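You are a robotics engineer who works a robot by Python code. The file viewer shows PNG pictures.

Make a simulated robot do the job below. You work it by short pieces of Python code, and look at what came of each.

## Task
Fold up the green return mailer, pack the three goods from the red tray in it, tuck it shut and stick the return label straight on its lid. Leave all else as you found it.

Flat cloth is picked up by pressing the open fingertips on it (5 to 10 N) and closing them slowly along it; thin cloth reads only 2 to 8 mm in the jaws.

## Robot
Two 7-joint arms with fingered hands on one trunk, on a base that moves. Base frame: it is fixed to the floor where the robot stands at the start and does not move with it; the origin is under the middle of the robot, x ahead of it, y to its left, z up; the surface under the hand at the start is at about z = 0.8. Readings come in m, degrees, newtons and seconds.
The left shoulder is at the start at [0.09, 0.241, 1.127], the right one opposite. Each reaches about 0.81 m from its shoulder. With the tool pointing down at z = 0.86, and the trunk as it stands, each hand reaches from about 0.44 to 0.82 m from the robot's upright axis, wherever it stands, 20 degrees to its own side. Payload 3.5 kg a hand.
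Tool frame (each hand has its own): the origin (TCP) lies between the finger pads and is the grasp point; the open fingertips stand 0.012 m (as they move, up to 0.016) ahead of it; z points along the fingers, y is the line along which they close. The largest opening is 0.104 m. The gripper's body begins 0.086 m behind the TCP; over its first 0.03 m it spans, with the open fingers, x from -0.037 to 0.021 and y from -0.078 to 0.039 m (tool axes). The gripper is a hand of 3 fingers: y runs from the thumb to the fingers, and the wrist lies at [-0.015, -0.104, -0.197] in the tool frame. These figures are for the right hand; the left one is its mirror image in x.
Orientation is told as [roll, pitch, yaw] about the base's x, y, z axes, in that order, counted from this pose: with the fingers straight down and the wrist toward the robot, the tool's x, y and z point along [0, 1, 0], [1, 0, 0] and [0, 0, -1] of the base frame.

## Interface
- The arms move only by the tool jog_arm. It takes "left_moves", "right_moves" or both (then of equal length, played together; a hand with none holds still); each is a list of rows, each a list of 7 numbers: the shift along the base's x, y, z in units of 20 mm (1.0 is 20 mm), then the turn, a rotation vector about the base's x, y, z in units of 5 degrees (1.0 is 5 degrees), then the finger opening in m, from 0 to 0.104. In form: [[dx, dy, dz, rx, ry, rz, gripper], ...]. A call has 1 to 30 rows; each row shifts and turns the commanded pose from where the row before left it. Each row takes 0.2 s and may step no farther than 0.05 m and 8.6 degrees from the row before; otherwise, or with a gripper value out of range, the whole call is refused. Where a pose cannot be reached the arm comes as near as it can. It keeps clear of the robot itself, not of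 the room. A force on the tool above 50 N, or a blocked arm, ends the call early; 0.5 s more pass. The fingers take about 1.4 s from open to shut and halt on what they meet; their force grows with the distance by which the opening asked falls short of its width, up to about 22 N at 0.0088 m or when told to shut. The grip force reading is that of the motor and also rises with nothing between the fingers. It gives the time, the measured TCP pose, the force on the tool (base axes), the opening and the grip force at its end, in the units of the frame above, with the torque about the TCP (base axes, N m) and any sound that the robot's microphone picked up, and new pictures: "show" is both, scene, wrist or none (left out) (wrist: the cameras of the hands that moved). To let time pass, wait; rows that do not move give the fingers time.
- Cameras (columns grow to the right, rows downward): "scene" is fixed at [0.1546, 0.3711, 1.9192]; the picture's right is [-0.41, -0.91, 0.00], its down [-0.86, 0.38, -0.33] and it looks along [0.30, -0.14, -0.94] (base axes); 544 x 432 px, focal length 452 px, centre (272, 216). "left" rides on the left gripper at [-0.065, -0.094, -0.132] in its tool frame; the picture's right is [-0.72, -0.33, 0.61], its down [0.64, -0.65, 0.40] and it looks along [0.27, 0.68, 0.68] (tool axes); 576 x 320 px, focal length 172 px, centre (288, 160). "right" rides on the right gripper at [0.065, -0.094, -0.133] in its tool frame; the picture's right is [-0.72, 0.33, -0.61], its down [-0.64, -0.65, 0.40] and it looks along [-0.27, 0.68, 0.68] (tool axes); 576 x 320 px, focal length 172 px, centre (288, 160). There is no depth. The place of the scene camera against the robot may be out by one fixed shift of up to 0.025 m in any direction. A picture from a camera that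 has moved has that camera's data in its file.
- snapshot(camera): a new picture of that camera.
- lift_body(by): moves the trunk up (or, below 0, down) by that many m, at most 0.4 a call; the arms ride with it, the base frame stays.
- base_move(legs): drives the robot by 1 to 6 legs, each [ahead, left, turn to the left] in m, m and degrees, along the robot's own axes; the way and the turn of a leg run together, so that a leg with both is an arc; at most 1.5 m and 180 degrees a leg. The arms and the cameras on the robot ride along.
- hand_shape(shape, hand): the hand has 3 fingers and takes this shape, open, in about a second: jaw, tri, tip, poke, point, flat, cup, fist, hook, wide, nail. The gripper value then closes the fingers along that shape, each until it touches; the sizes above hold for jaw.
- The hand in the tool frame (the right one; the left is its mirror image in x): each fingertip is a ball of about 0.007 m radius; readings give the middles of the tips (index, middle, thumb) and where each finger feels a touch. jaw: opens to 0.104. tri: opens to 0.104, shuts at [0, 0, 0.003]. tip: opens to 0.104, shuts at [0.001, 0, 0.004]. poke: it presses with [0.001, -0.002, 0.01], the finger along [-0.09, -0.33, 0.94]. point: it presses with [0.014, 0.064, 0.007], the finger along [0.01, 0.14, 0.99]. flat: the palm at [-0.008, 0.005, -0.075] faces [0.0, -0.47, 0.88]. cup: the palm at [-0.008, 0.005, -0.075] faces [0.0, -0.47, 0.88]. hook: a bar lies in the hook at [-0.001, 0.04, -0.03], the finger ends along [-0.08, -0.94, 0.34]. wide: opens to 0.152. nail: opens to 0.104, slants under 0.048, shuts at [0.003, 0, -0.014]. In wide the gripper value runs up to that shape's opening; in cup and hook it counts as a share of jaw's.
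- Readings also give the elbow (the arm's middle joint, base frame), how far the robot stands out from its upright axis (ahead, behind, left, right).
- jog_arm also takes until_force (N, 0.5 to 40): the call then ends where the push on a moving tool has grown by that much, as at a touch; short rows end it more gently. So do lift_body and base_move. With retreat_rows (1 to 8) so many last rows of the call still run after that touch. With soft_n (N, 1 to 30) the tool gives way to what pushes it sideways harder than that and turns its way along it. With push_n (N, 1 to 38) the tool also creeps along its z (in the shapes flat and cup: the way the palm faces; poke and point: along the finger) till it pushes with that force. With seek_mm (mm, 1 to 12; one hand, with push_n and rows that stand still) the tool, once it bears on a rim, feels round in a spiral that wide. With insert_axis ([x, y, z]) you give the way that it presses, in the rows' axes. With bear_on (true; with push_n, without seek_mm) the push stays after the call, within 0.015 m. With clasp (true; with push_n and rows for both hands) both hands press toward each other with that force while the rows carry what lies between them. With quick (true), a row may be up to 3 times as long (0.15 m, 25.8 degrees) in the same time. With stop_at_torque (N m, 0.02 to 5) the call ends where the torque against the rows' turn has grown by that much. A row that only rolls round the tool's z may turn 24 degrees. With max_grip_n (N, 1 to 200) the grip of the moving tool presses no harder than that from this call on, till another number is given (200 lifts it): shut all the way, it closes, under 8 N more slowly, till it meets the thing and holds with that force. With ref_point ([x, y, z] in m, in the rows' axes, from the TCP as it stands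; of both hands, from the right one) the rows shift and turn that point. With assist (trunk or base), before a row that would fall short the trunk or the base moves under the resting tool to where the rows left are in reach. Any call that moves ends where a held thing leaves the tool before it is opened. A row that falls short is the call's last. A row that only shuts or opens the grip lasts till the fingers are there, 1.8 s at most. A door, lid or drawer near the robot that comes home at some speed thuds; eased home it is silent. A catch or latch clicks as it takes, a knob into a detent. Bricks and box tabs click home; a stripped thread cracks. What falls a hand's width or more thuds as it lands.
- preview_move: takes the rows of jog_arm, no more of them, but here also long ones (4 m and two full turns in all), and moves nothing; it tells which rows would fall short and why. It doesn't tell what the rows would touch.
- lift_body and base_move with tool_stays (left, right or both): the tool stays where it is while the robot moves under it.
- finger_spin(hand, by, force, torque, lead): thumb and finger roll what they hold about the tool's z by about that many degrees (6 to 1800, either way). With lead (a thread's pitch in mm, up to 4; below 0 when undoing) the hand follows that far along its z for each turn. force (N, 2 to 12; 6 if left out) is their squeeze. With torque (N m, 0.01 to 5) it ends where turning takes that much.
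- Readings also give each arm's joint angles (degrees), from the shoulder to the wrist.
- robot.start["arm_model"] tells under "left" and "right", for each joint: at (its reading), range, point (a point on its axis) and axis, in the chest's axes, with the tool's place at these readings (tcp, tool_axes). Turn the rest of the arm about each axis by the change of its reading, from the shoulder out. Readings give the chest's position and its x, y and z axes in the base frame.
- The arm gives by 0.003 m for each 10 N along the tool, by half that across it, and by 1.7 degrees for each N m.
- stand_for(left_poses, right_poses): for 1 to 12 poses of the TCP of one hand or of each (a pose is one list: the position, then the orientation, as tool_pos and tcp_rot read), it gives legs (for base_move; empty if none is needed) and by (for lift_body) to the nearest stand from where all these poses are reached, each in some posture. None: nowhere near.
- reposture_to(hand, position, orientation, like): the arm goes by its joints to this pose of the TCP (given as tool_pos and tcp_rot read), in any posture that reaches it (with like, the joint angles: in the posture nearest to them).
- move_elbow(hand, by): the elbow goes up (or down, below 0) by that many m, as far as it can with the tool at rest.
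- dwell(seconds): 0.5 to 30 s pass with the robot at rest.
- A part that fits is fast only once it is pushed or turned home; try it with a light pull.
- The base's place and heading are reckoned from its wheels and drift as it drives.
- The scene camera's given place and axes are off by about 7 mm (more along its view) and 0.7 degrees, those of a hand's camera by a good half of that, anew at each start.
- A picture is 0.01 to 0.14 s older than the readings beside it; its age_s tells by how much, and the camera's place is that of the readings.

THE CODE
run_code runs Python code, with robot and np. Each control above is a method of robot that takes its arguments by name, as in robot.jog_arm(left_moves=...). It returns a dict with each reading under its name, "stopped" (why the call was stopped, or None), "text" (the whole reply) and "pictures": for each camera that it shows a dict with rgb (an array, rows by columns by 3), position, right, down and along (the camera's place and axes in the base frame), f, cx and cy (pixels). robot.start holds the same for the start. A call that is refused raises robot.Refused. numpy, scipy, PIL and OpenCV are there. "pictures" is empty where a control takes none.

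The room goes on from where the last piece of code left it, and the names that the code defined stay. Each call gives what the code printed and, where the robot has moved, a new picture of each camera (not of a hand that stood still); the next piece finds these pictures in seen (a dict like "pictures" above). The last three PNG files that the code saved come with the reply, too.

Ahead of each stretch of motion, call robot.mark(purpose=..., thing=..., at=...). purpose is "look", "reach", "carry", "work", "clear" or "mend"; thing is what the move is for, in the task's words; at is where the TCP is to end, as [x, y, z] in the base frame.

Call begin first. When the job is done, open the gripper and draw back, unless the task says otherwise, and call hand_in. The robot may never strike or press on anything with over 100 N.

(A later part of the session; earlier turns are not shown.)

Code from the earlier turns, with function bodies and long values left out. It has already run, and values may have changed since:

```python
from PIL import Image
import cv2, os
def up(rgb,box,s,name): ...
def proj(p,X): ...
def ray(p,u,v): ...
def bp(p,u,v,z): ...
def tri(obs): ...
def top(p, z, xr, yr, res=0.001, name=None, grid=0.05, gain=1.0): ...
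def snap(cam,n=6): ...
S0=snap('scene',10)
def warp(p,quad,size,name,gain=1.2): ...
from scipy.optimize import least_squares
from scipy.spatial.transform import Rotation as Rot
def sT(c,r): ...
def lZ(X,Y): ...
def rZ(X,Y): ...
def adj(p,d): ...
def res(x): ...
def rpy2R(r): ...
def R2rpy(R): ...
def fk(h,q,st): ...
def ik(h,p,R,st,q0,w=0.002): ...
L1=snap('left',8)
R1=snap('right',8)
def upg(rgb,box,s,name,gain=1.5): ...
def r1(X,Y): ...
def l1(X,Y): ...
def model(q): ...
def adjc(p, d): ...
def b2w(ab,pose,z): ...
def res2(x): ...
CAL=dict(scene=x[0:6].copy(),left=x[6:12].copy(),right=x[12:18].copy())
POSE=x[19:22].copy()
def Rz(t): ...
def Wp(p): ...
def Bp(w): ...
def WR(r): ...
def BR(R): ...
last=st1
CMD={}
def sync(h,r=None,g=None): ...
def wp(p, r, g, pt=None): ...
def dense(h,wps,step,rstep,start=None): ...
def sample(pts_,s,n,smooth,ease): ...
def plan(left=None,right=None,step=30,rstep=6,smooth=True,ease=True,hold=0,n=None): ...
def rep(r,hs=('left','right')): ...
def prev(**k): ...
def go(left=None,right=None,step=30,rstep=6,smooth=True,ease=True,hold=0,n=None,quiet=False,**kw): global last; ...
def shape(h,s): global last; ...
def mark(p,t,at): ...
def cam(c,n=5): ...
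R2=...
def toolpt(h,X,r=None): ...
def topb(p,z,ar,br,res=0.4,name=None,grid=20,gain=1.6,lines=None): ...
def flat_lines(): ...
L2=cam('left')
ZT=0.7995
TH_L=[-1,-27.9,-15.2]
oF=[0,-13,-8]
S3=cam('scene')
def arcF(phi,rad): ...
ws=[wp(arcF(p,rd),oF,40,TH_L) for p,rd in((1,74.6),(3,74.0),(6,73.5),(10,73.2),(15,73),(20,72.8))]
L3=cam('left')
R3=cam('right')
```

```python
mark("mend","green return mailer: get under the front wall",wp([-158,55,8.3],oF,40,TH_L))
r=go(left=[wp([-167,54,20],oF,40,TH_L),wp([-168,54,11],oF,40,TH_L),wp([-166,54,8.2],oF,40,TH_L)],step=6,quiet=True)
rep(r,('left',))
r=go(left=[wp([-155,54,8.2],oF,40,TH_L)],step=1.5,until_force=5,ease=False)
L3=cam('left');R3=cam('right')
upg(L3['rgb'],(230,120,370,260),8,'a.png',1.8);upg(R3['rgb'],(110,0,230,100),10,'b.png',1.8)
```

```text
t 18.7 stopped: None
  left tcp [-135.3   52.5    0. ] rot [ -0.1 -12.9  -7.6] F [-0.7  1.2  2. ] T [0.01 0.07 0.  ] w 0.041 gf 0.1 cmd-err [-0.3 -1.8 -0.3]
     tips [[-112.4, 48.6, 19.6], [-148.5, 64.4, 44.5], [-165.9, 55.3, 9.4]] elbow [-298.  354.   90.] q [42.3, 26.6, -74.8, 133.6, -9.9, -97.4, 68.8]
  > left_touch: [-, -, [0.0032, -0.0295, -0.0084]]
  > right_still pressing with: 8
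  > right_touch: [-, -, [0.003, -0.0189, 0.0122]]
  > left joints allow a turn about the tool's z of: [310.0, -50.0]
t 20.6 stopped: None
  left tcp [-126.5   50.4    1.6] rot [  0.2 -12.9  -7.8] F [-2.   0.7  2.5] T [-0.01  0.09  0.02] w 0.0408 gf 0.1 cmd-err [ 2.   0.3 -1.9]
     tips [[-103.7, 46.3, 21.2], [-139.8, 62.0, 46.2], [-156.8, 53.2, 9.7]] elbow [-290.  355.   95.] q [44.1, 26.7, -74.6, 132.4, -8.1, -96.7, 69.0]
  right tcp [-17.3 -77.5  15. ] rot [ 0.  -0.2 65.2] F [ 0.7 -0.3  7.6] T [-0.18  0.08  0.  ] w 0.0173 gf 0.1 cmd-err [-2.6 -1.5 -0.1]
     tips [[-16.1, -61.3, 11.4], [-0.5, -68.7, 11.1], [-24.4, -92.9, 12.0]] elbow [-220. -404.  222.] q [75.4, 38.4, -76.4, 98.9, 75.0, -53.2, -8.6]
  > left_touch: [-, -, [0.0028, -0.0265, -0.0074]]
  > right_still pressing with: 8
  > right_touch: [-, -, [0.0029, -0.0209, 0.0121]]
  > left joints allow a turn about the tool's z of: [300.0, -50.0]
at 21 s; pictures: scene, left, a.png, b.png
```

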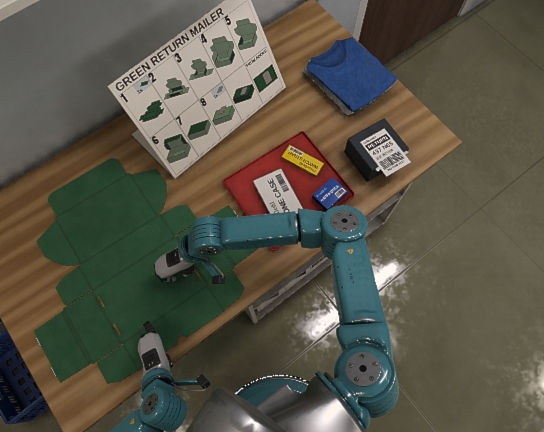

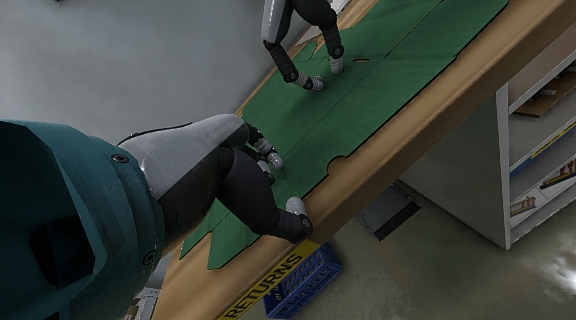

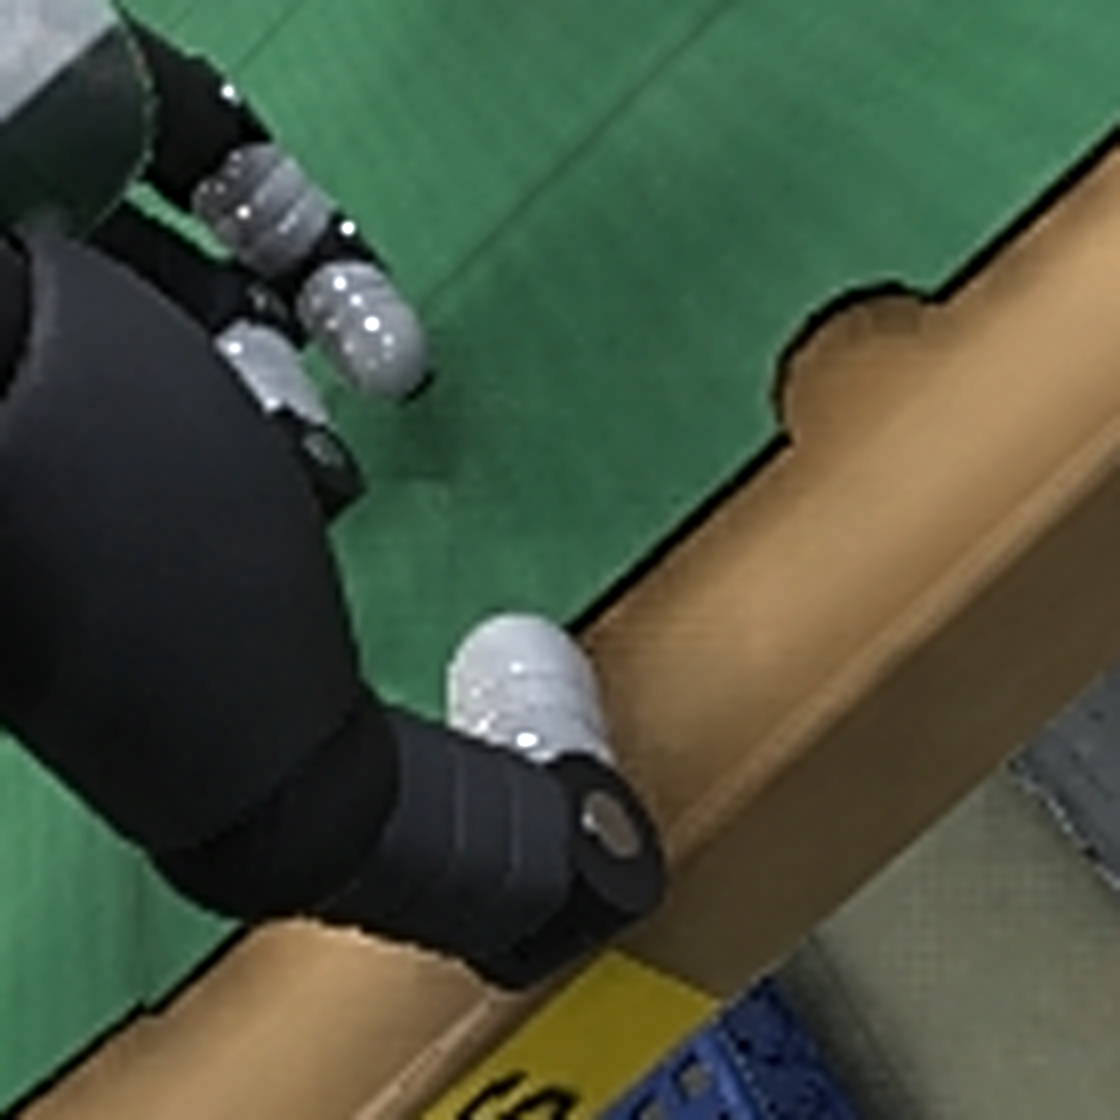

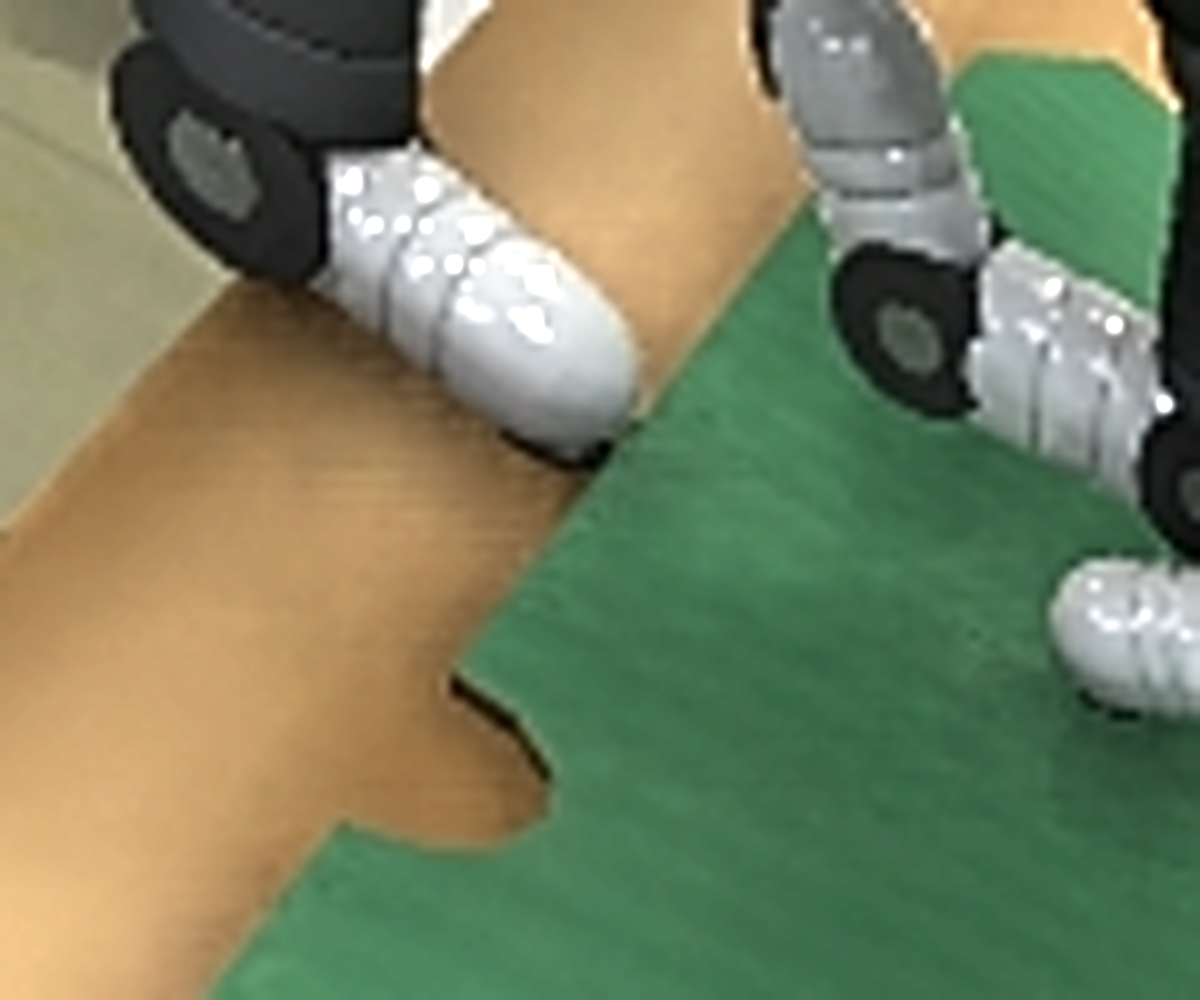

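```python
def hinge(p,ax,deg):
    T=np.eye(4);R=Rot.from_rotvec(np.array(ax,float)*np.radians(deg)).as_matrix();T[:3,:3]=R;T[:3,3]=np.array(p)-R@np.array(p);return T
ANG=dict(F=0,Bk=0,lid=0,tuck=0,eFL=0,eFR=0,eBL=0,eBR=0,dL=0,dR=0,oL=0,oR=0,sL=0,sR=0,iL=0,iR=0)
ZH=1.5
def panels(A=None,**k):
    A=dict(A or ANG);A.update(k);out={}
    def put(n,T,pl): out[n]=np.array([(T@[a,b,ZH,1])[:3] for a,b in pl])
    I=np.eye(4);put('base',I,[(78,119),(-78,119),(-78,-119),(78,-119)])
    TF=hinge((-78,0,ZH),(0,1,0),A['F']);put('F',TF,[(-78,118),(-153.5,118),(-153.5,10),(-146,7),(-143,0),(-146,-7),(-153.5,-10),(-153.5,-118),(-78,-118)])
    TB=hinge((78,0,ZH),(0,-1,0),A['Bk']);put('Bk',TB,[(78,118),(153.5,118),(153.5,-118),(78,-118)])
    TL=TB@hinge((153.5,0,ZH),(0,-1,0),A['lid']);put('lid',TL,[(153.5,111),(304,111),(304,-111),(153.5,-111)])
    put('tuck',TL@hinge((304,0,ZH),(0,-1,0),A['tuck']),[(304,106),(358,106),(370,101),(376,88),(376,-88),(370,-101),(358,-106),(304,-106)])
    for S,s in(('L',1),('R',-1)):
        ear=[(80,118),(80,191),(135.6,191),(149,163),(151.5,118)]
        put('eF'+S,TF@hinge((0,s*118,ZH),(s,0,0),A['eF'+S]),[(-a,s*b) for a,b in ear])
        put('eB'+S,TB@hinge((0,s*118,ZH),(s,0,0),A['eB'+S]),[(a,s*b) for a,b in ear])
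        put('d'+S,TL@hinge((0,s*111,ZH),(s,0,0),A['d'+S]),[(a,s*b) for a,b in[(157,111),(163,131),(176,148),(196,164),(218.5,177),(273.3,177),(300,111)]])
        To=hinge((0,s*119,ZH),(s,0,0),A['o'+S]);put('o'+S,To,[(77.5,s*119),(77.5,s*198),(-77.5,s*198),(-77.5,s*119)])
        Ts=To@hinge((0,s*198,ZH),(s,0,0),A['s'+S]);put('s'+S,Ts,[(73,s*198),(72,s*205),(-72,s*205),(-73,s*198)])
        put('i'+S,Ts@hinge((0,s*205,ZH),(s,0,0),A['i'+S]),[(71.5,s*205),(71,s*279),(-71,s*279),(-71.5,s*205)])
    return out
def W3(P_,pose=None):
    pose=POSE if pose is None else pose
    return (Rz(pose[2])@(np.asarray(P_,float).T/1000)).T+[pose[0],pose[1],ZT]
def overlay(p,name,box=None,s=3,gain=1.5,pts3=None,only=None,**k):
    h,w=p['rgb'].shape[:2];x0,y0,x1,y1=box or (0,0,w,h)
    im=np.clip(cv2.resize(p['rgb'][y0:y1,x0:x1],None,fx=s,fy=s,interpolation=cv2.INTER_CUBIC)*gain,0,255).astype(np.uint8).copy()
    for n,pl in panels(**k).items():
        if only is not None and n not in only: continue
        for a,b in zip(pl,np.roll(pl,-1,0)):
            X=W3(np.linspace(a,b,12));ok=(X-p['position'])@np.array(p['along'])>0.02;uv=(proj(p,X)-[x0,y0])*s
            for i in range(11):
                if ok[i] and ok[i+1]: cv2.line(im,tuple(int(v) for v in uv[i]),tuple(int(v) for v in uv[i+1]),(255,0,255),1)
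    for q in pts3 or []:
        cv2.circle(im,tuple(int(v) for v in (proj(p,Wp(np.array(q,float)))-[x0,y0])*s),4,(255,255,0),1)
    Image.fromarray(im).save(name)
from scipy.ndimage import map_coordinates
def edgepts(p,names,pose,win=4,**k):
    # green/wood boundary along the outline of the named panels
    f=p['rgb'].astype(float);g=(f[...,1]-f[...,0]);out=[]
    gn=g/(f.sum(-1)+30)
    P_=panels(**k)
    for n in names:
        pl=P_[n];c=proj(p,W3(pl.mean(0),pose))
        for j,(a,b) in enumerate(zip(pl,np.roll(pl,-1,0))):
            L=np.linalg.norm(b-a)
            if L<35: continue
            for t in np.linspace(0.12,0.88,int(L/8)):
                X=W3([a+(b-a)*t,a+(b-a)*(t+0.01)],pose)
                if (X[0]-p['position'])@np.array(p['along'])<0.03: continue
                uv=proj(p,X);d=uv[1]-uv[0];d/=np.linalg.norm(d);nn=np.array([-d[1],d[0]])
                if nn@(uv[0]-c)<0: nn=-nn
                ss=np.arange(-win-2,win+2.01,0.25);q=uv[0]+ss[:,None]*nn
                if q.min()<1 or q[:,0].max()>g.shape[1]-1 or q[:,1].max()>g.shape[0]-1: continue
                v=map_coordinates(g,[q[:,1]-.5,q[:,0]-.5],order=1);vn=map_coordinates(gn,[q[:,1]-.5,q[:,0]-.5],order=1)
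                if vn[:5].min()<0.09 or vn[-5:].max()>-0.04: continue
                m=(v[:5].mean()+v[-5:].mean())/2;i=np.argmax(v<m);s0=ss[i-1]+0.25*(v[i-1]-m)/(v[i-1]-v[i])
                out.append((n,j,t,uv[0]+s0*nn,nn))
    return out
def fitpose(cams,names,free=(),fixpose=False,wins=(8,4,3),**k):
    k0=dict(ANG);k0.update(k);x=np.r_[POSE,[k0[f] for f in free]]
    for win in wins:
        kk=dict(k0);kk.update(zip(free,x[3:]))
        E=[(p,edgepts(p,names,x[:3],win,**kk)) for p in cams]
        def rs(x):
            kk=dict(k0);kk.update(zip(free,x[3:]));P_=panels(**kk);o=[]
            for p,e in E:
                if not e: continue
                X=np.array([P_[n][j]+(P_[n][(j+1)%len(P_[n])]-P_[n][j])*t for n,j,t,_,_ in e])
                o+=list(((proj(p,W3(X,x[:3]))-np.array([q[3] for q in e]))*np.array([q[4] for q in e])).sum(1))
            return np.r_[o,(x[:3]-POSE)*(1e5 if fixpose else 1),(x[3:]-[k0[f] for f in free])*0.001]
        s=least_squares(rs,x,loss='soft_l1',f_scale=0.5,x_scale=np.r_[.001,.001,.005,np.ones(len(free))]);x=s.x
    d=Rz(-POSE[2])@np.r_[x[:2]-POSE[:2],0]*1000
    print('n',[len(e) for _,e in E],'rms %.2f'%np.sqrt(np.mean(s.fun**2)),'shift',np.round(d[:2],1),'turn %.2f'%np.degrees(x[2]-POSE[2]),dict(zip(free,np.round(x[3:],1))))
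    return x
flat=['F','tuck','eFL','eFR','eBL','eBR','dL','dR','iL','iR']
S3=cam('scene')
for nm,c in(('S0',adjc(S0,CAL['scene'])),('S now',S3),('R1',adjc(R1,CAL['right'])),('L1',adjc(L1,CAL['left'])),('L2',L2),('R2',R2),('L now',L3),('R now',R3)):
    print(nm,end=' ');fitpose([c],flat)
```

```text
S0 n [172] rms 0.47 shift [0.3 0.8] turn 0.00 {}
S now n [174] rms 0.47 shift [ 5.2 -1.9] turn -2.26 {}
R1 n [159] rms 0.75 shift [-0.5  0.8] turn -0.09 {}
L1 n [114] rms 0.47 shift [ 0.9 -0.4] turn -0.19 {}
L2 n [107] rms 0.48 shift [-2.3 -2.2] turn 0.03 {}
R2 n [82] rms 0.85 shift [-1.8  1.5] turn 0.01 {}
L now n [65] rms 0.35 shift [ 3.1 -5.2] turn -2.37 {}
R now n [82] rms 0.43 shift [ 4.3 -0.8] turn -2.18 {}
at 21 s; pictures: none, as the robot has not moved
```

```python
def setpose(da,db,dth):
    global POSE
    d=Rz(POSE[2])@np.array([da,db,0])/1000;POSE=POSE+[d[0],d[1],np.radians(dth)]
POSE0=POSE.copy()
setpose(3.7,-3,-2.27)
sync('right')
mark("work","green return mailer: fold up the front wall",[-125,48,20])
r=go(right=[list(CMD['right'])],hold=2,push_n=16,bear_on=True,quiet=True);rep(r)
def tip(h,i,r=None):
    r=r or last;return Bp(np.array(r[h+'_tool_pos'])+rpy2R(r[h+'_tcp_rot'])@np.array(r[h+'_fingertips'][i]))
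def cmdpt(h,pt): return Bp(CMD[h][0]+CMD[h][1]@np.array(pt)/1000)
c0=cmdpt('left',TH_L);oF=BR(CMD['left'][1]);print(c0,oF)
off=c0[0]+78+75.5
def arcF(phi,rad): 
    t=np.radians(phi);return [-78-rad*np.cos(t)+off,c0[1],c0[2]+rad*np.sin(t)]
ws=[wp(arcF(p,75.5-0.08*p),oF,40,TH_L) for p in(2,4,6,8,10)]
r=go(left=ws,step=2.5,ease=False,hold=2)
L3=cam('left');R3=cam('right')
upg(L3['rgb'],(230,120,370,260),8,'a.png',1.8);upg(R3['rgb'],(100,0,230,100),10,'b.png',1.8)
```

```text
t 21.8 stopped: None
  left tcp [-133.4   51.2   -1.1] rot [  0.2 -13.   -5.6] F [-2.3  2.6  2.8] T [ 0.06  0.13 -0.03] w 0.0407 gf 0.2 cmd-err [ 3.1 -2.6  0.8]
     tips [[-110.4, 48.0, 18.5], [-147.2, 62.3, 43.4], [-164.3, 50.8, 7.3]] elbow [-308.  347.   95.] q [44.0, 26.8, -74.6, 132.4, -8.1, -96.5, 69.0]
  right tcp [-18.  -75.5  14.8] rot [ 0.  -0.1 67.4] F [ 1.  -1.1 15.8] T [-0.21  0.1   0.02] w 0.0174 gf 0.0 cmd-err [0. 0. 0.]
     tips [[-17.4, -59.3, 11.1], [-1.6, -66.0, 10.8], [-24.5, -91.1, 11.9]] elbow [-202. -407.  223.] q [75.4, 38.3, -76.5, 98.8, 74.9, -53.3, -8.6]
  > left_mean force: [-2.86, 1.55, 1.93]
  > left_touch: [-, -, [-0.0011, -0.025, -0.0077]]
  > right_mean force: [0.42, -0.32, 13.99]
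  > right_still pressing with: 16
  > right_touch: [[0.0101, 0.0153, 0.0119], [-0.0075, 0.0135, 0.0117], [0.0025, -0.0201, 0.0117]]
  > right joints allow a turn about the tool's z of: [180.0, -150.0]
[-160.8331543    50.66938403    8.2       ] [-3.97569335e-16 -1.30000000e+01 -5.73000000e+00]
t 24.4 stopped: None
  left tcp [-129.    47.7   11.2] rot [  0.2 -13.1  -5.5] F [ 0.7  0.3 -0.3] T [-0.    0.04  0.  ] w 0.0407 gf 0.1 cmd-err [0.6 0.9 1.4]
     tips [[-106.0, 44.6, 30.9], [-142.9, 58.8, 55.7], [-159.4, 49.7, 19.8]] elbow [-303.  341.   94.] q [45.0, 26.1, -73.4, 133.3, -6.9, -98.1, 68.0]
  right tcp [-19.5 -76.6  15.6] rot [-0.   0.1 67.4] F [ 0.2 -3.4 15.5] T [-0.24  0.12  0.03] w 0.0156 gf 0.1 cmd-err [ 1.6  1.1 -0.8]
     tips [[-19.0, -60.4, 11.9], [-3.1, -67.1, 11.6], [-24.8, -91.7, 12.9]] elbow [-201. -409.  221.] q [75.5, 38.4, -76.5, 98.9, 74.9, -53.5, -8.5]
  > left_mean force: [0.02, -0.05, 0.17]
  > right_mean force: [0.67, -2.91, 16.55]
  > right_still pressing with: 16
  > right_touch: [[0.0105, 0.0144, 0.0121], [-0.0071, 0.0133, 0.0123], [0.003, -0.0187, 0.0122]]
  > left joints allow a turn about the tool's z of: [300.0, -50.0]
at 24 s; pictures: scene, left, a.png, b.png
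```

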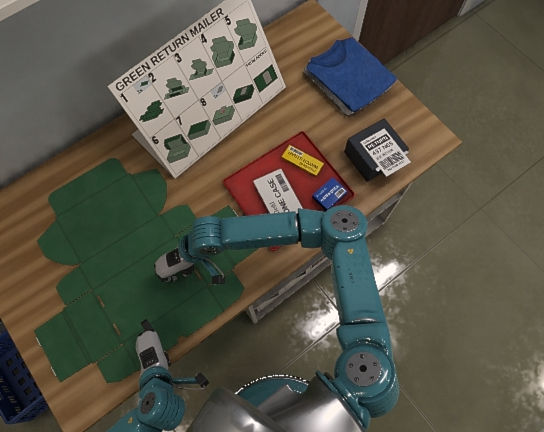

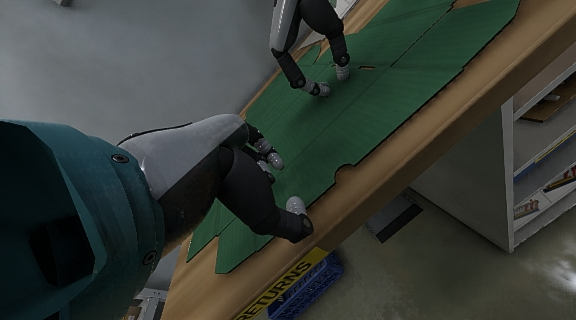

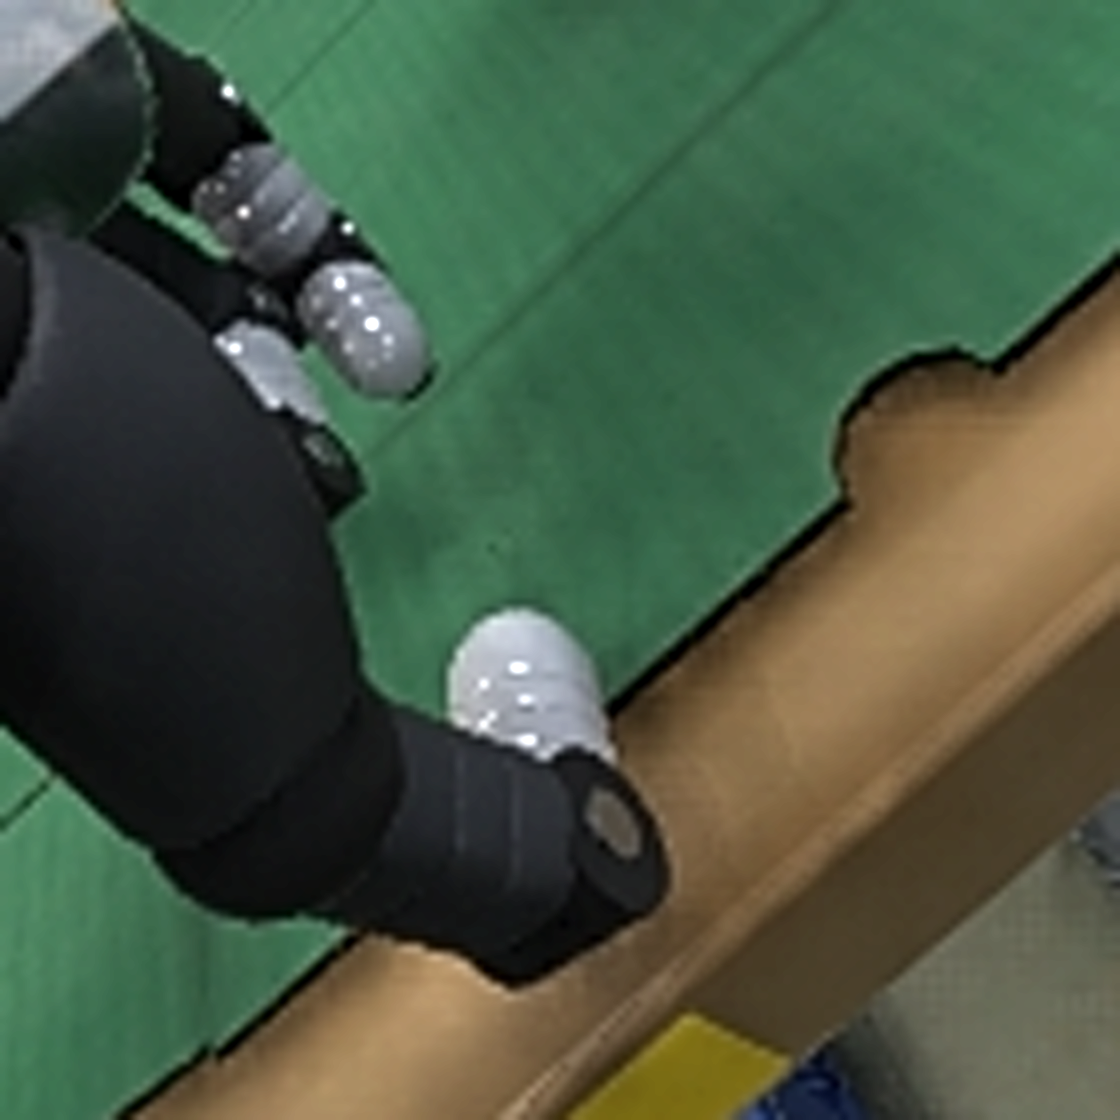

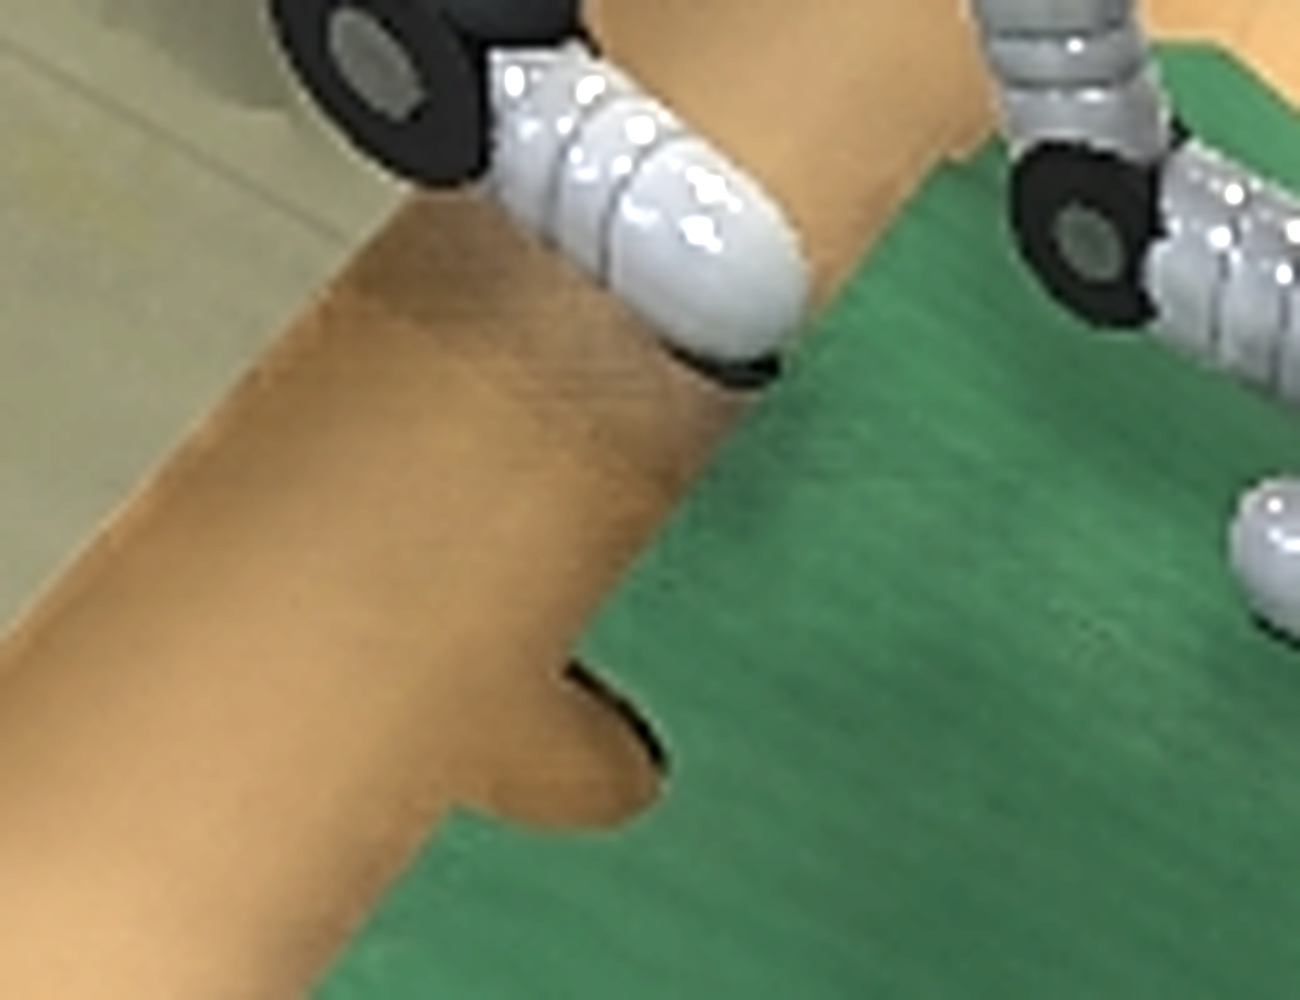

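```python
S3=cam('scene')
for nm,c in(('S now',S3),('L now',L3),('R now',R3)):
    print(nm,end=' ');fitpose([c],flat,free=('F',))
topb(L3,2.5,(-200,120),(-220,220),0.35,'a.png',lines=flat_lines());topb(R3,2.5,(-200,120),(-220,220),0.35,'b.png',lines=flat_lines())
upg(L3['rgb'],(330,0,576,220),5,'c.png',1.8)
```

```text
S now n [174] rms 0.41 shift [1.6 1. ] turn -0.14 {'F': np.float64(1.7)}
L now n [70] rms 0.36 shift [-0.4 -2.4] turn -0.18 {'F': np.float64(1.3)}
R now n [71] rms 0.63 shift [3.3 2.3] turn -0.17 {'F': np.float64(12.9)}
at 24 s; pictures: a.png, b.png, c.png
```

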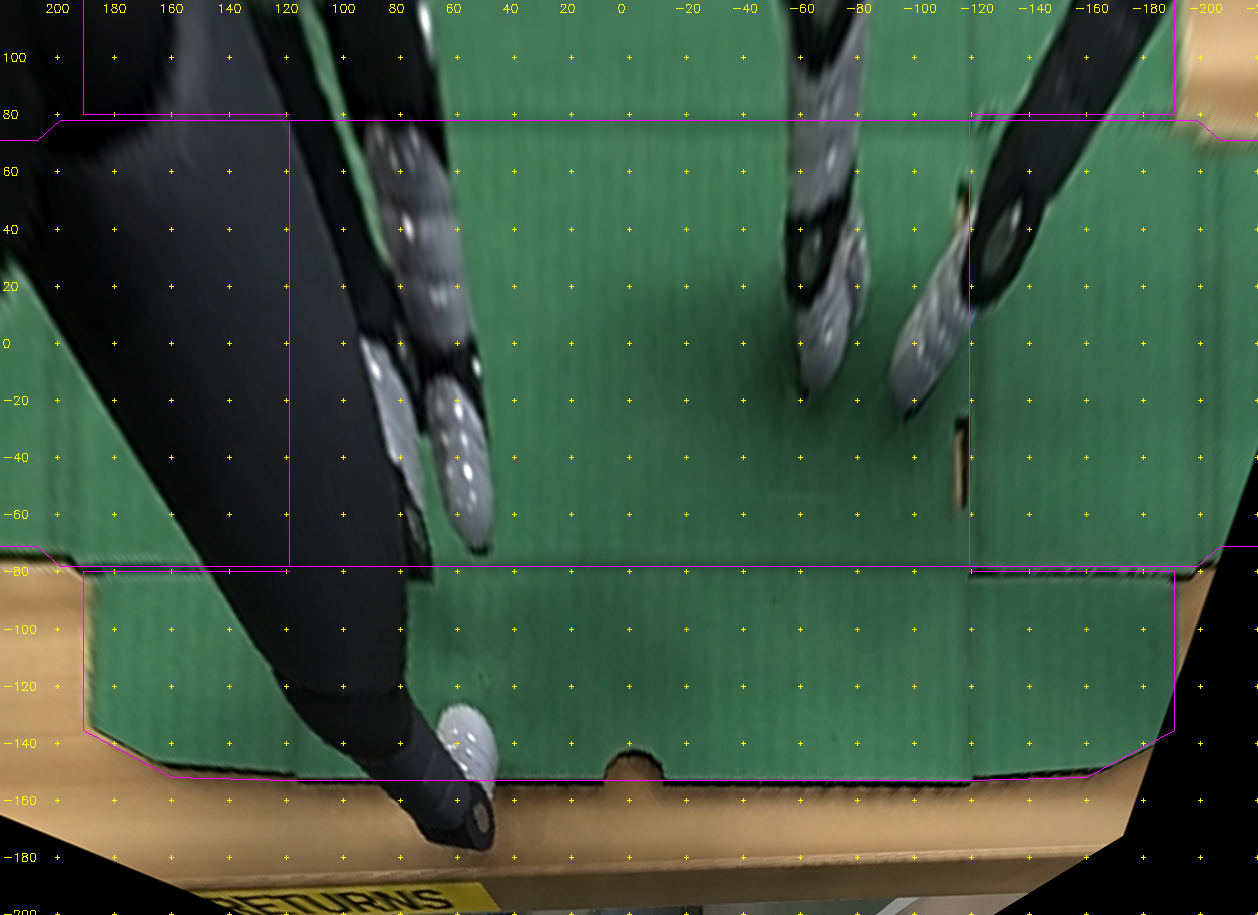

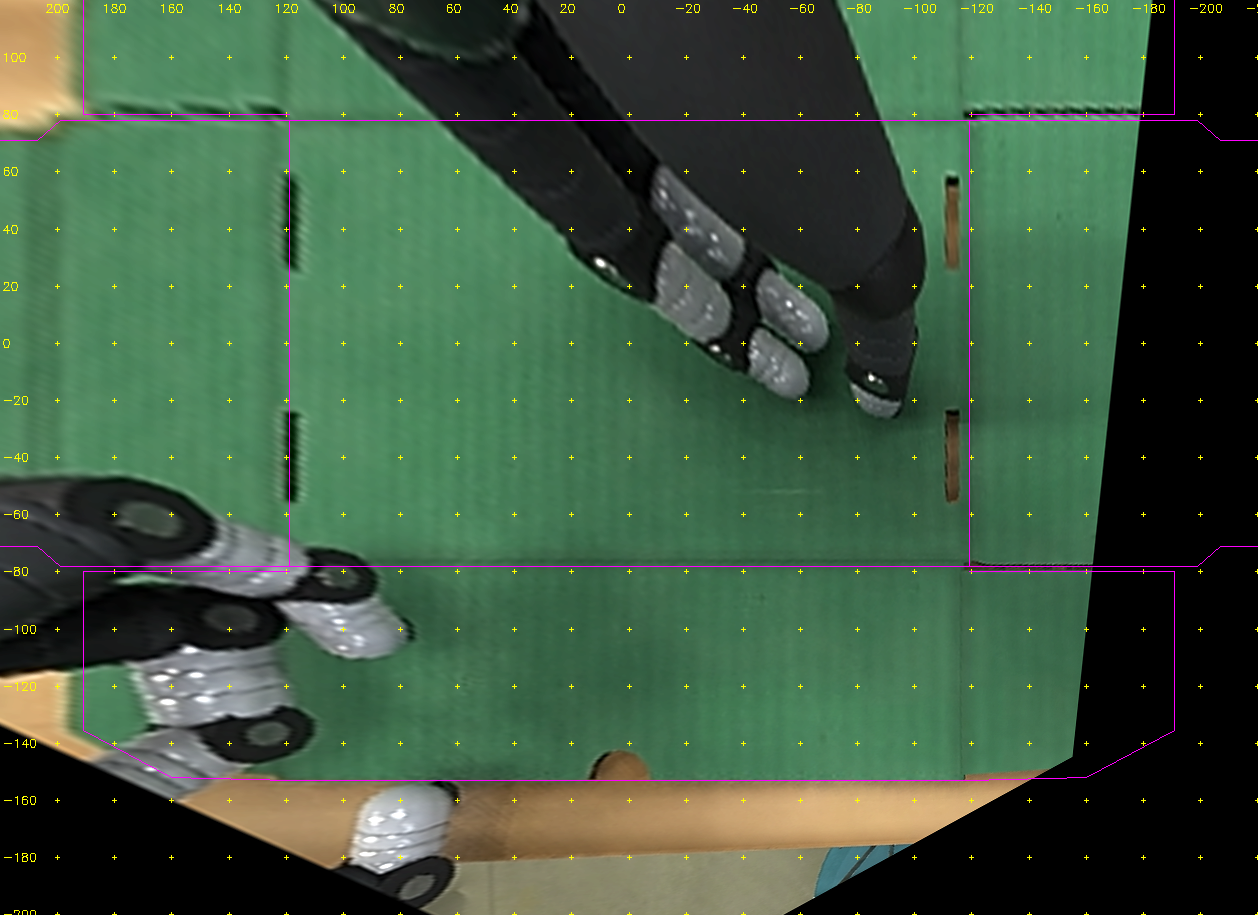

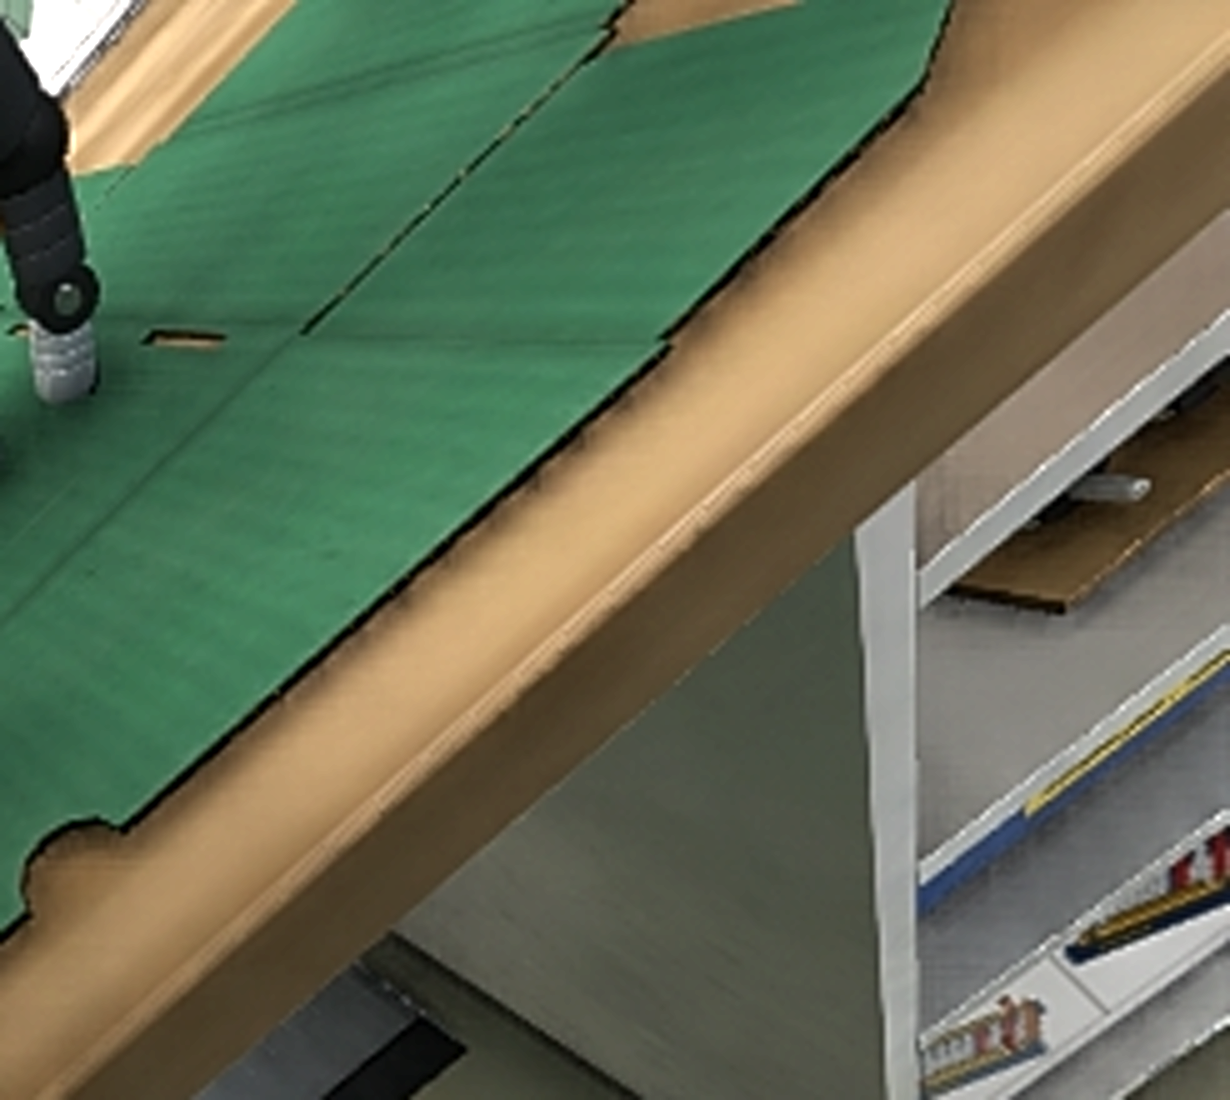

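```python
LOG=[]
def go(left=None,right=None,step=30,rstep=6,smooth=True,ease=True,hold=0,n=None,quiet=False,**kw):
    global last
    m,end=plan(left,right,step,rstep,smooth,ease,hold,n)
    N=len(list(m.values())[0]);st={h:list(CMD[h]) for h in end}
    for i in range(0,N,30):
        r=robot.jog_arm(**{k:v[i:i+30] for k,v in m.items()},**kw);last=r;LOG.append(r)
        if r['stopped']: break
    for h in end:
        if r['stopped'] and "on the row's line" in r['stopped'] and 'push_n' not in kw:
            rows=np.array(m[h+'_moves']);Pp=st[h][0]+np.r_[np.zeros((1,3)),np.cumsum(rows[:,:3]*0.02,0)]
            Rs=[st[h][1]]
            for q in rows: Rs.append(Rot.from_rotvec(np.radians(q[3:6]*5)).as_matrix()@Rs[-1])
            tt=np.linspace(0,N,N*20+1);D_=np.stack([np.interp(tt,np.arange(N+1),Pp[:,i]) for i in range(3)],1)
            j=np.argmin(np.linalg.norm(D_-r[h+'_tool_pos'],axis=1));k=int(round(tt[j]))
            CMD[h]=[D_[j],Rs[k],rows[min(k,N-1),6]]
        elif r['stopped'] or 'push_n' in kw or 'soft_n' in kw: sync(h,r,end[h][2])
        else: CMD[h]=list(end[h])
    if not quiet: rep(r,[h for h in('left','right') if h in end] if quiet is None else ('left','right'))
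    return r
oF=[0,-8,-4]
mark("mend","green return mailer: get under the front wall",wp([-160,50,8],oF,40,TH_L))
r=go(left=[wp([-166,50,15],oF,40,TH_L),wp([-166.5,50,8.3],oF,40,TH_L)],step=5,quiet=True)
rep(r,('left',))
r=go(left=[wp([-156,50,8.3],oF,40,TH_L)],step=1.5,until_force=3,ease=False)
L3=cam('left');R3=cam('right')
upg(L3['rgb'],(230,120,370,260),8,'a.png',1.8);upg(R3['rgb'],(100,0,230,100),10,'b.png',1.8)
```

```text
t 25.7 stopped: None
  left tcp [-137.3   50.4   -2.6] rot [ 0.2 -8.4 -3.8] F [-0.5  0.4  2.9] T [-0.01  0.07 -0.01] w 0.0407 gf 0.1 cmd-err [ 0.5 -1.5 -0.3]
     tips [[-112.7, 47.9, 15.1], [-147.8, 60.9, 43.0], [-166.9, 51.4, 8.5]] elbow [-306.  336.   93.] q [43.8, 24.5, -71.9, 131.4, -3.5, -100.3, 68.0]
  > left_touch: [-, -, [0.0026, -0.0307, -0.0076]]
  > right_still pressing with: 16
  > right_touch: [[0.0098, 0.0161, 0.0116], -, [0.0037, -0.0183, 0.0121]]
  > left joints allow a turn about the tool's z of: [280.0, -40.0]
t 27.2 stopped: stopped in row 5 (left hand): the force on the tool changed by as much as was asked; the commanded pose now lies on the row's line, as far along as the tool got
  left tcp [-132.4   49.2   -3.3] rot [ 0.3 -8.  -3.9] F [-0.7  0.   1.7] T [0.04 0.03 0.  ] w 0.0408 gf 0.0 cmd-err [ 0.  -0.3  0.4]
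     tips [[-107.7, 46.6, 14.2], [-142.5, 59.6, 42.4], [-162.1, 49.0, 6.8]] elbow [-307.  335.   91.] q [44.1, 24.4, -71.3, 130.7, -2.7, -99.8, 67.6]
  right tcp [-19.6 -76.3  15.4] rot [ 0.  -0.3 67.4] F [ 0.4 -3.  15.4] T [-0.18  0.13  0.06] w 0.0177 gf 0.1 cmd-err [ 1.6  0.8 -0.6]
     tips [[-19.0, -60.1, 11.8], [-3.3, -66.2, 11.3], [-26.2, -91.7, 12.0]] elbow [-204. -409.  223.] q [75.3, 38.5, -76.4, 99.0, 74.9, -53.1, -8.7]
  > left_touch: [-, -, [0.0015, -0.029, -0.0072]]
  > right_still pressing with: 16
  > right_touch: [[0.0086, 0.0147, 0.0124], -, [0.0028, -0.0196, 0.012]]
  > left joints allow a turn about the tool's z of: [270.0, -40.0]
  > stopped in row 5 (left hand): the force on the tool changed by as much as was asked; the commanded pose now lies on the row's line, as far along as the tool got
at 27 s; pictures: scene, left, a.png, b.png
```

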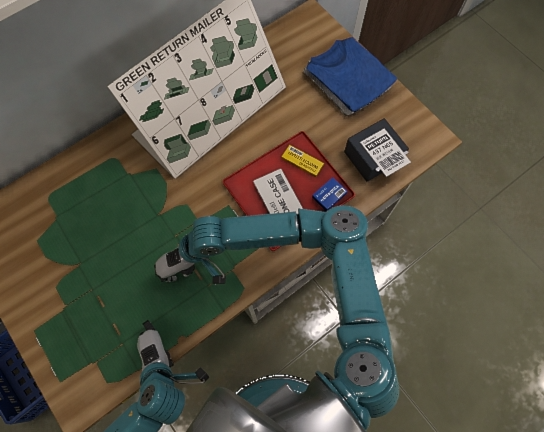

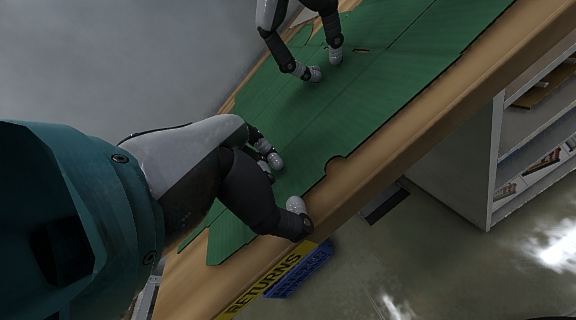

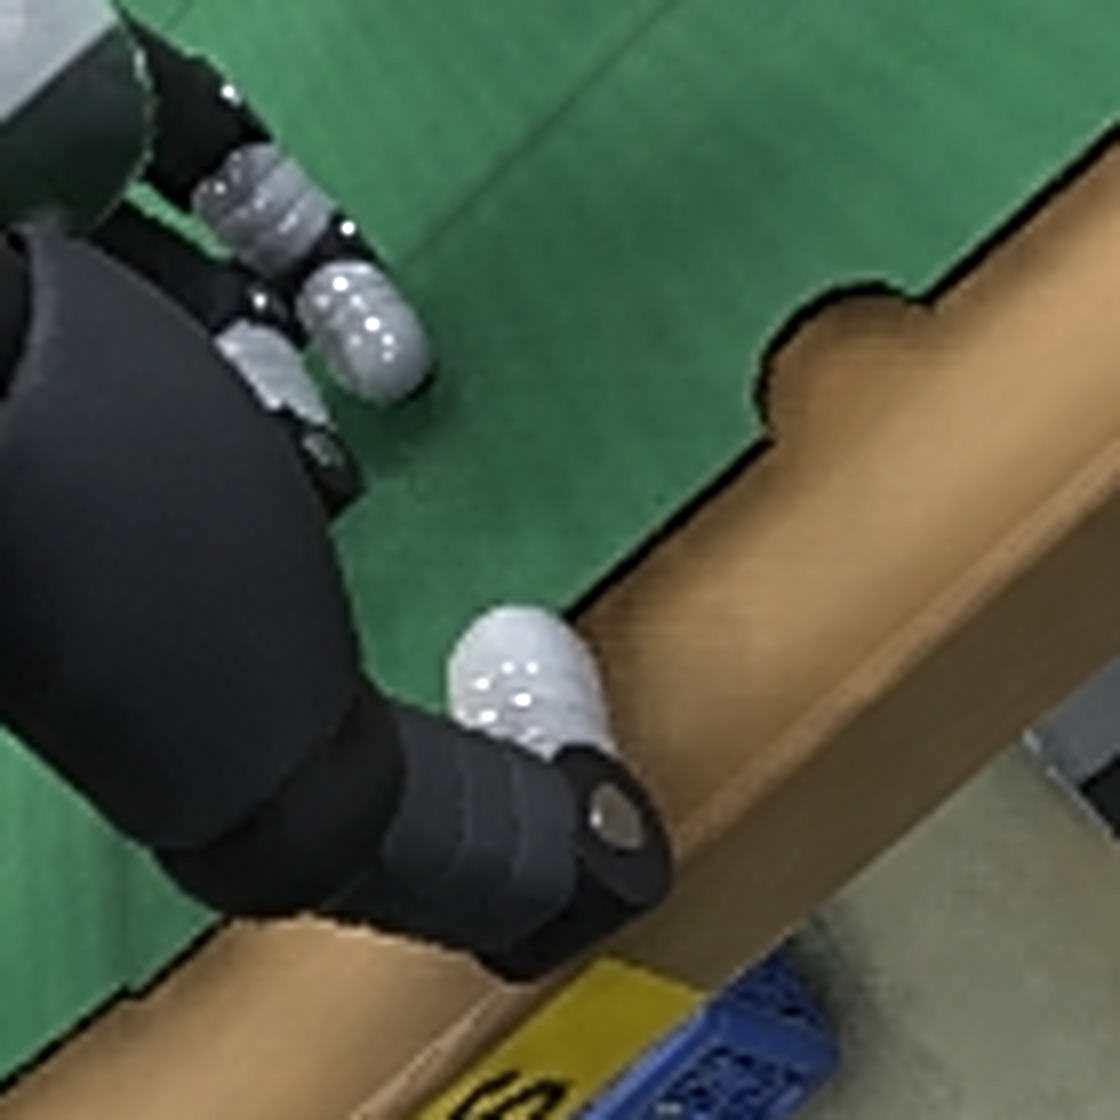

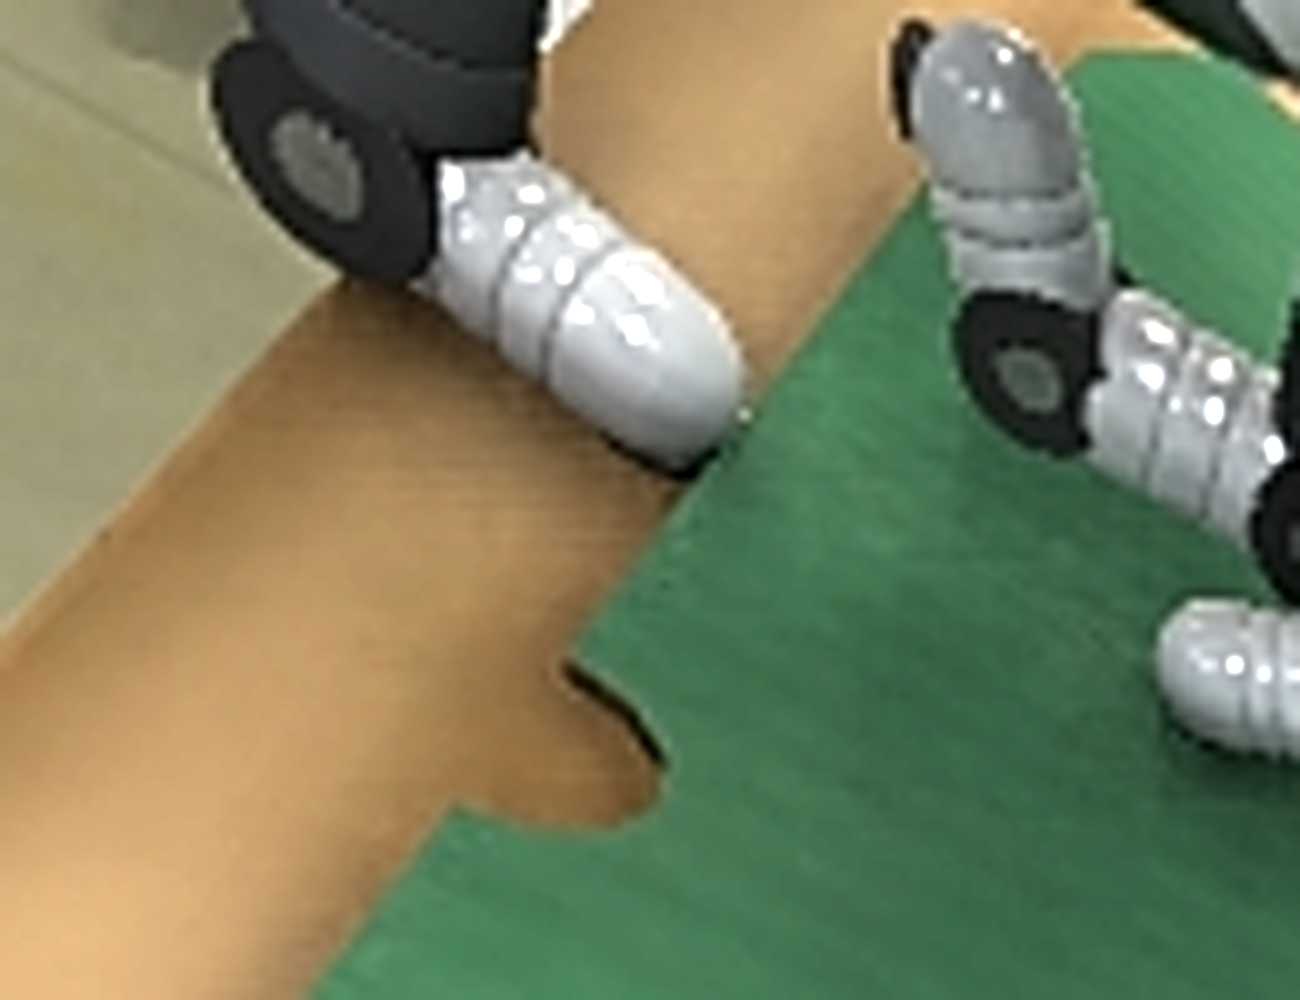

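```python
c0=cmdpt('left',TH_L);print(c0)
off=c0[0]+78+75.5
mark("work","green return mailer: fold up the front wall",[-120,48,30])
ws=[wp(arcF(p,rd),oF,40,TH_L) for p,rd in((0,74.2),(2,73.4),(5,72.8),(10,72.2),(15,71.7),(20,71.2),(25,70.8))]
r=go(left=ws,step=2.5,ease=False,hold=3)
L3=cam('left');R3=cam('right')
upg(L3['rgb'],(230,120,370,260),8,'a.png',1.8);upg(R3['rgb'],(80,0,260,130),8,'b.png',1.8)
```

```text
[-162.075   50.       8.3  ]
t 31.1 stopped: None
  left tcp [-120.8   49.5   25.7] rot [ 0.5 -8.2 -3.9] F [-0.2  0.  -0.4] T [-0.    0.03  0.02] w 0.0407 gf 0.2 cmd-err [-0.2 -0.6  1.4]
     tips [[-96.1, 46.8, 43.3], [-131.1, 59.7, 71.4], [-150.5, 50.0, 36.8]] elbow [-290.  327.  100.] q [47.0, 22.7, -67.6, 131.8, 1.3, -103.4, 65.0]
  right tcp [-19.1 -75.4  15.3] rot [ 0.1 -0.4 67.6] F [ 0.2 -2.9 17.1] T [-0.24  0.18  0.05] w 0.0146 gf 0.1 cmd-err [ 1.1 -0.1 -0.5]
     tips [[-19.6, -59.7, 11.7], [-2.9, -65.2, 11.2], [-25.4, -89.6, 11.8]] elbow [-204. -409.  223.] q [75.2, 38.5, -76.3, 98.9, 75.0, -53.0, -8.8]
  > left_mean force: [0.18, -0.19, 0.03]
  > right_mean force: [0.84, -2.06, 15.97]
  > right_still pressing with: 16
  > right_touch: [[0.0095, 0.0156, 0.0123], -, [0.0025, -0.0191, 0.0117]]
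  > left joints allow a turn about the tool's z of: [270.0, -40.0]
at 31 s; pictures: scene, right, left, a.png, b.png
```

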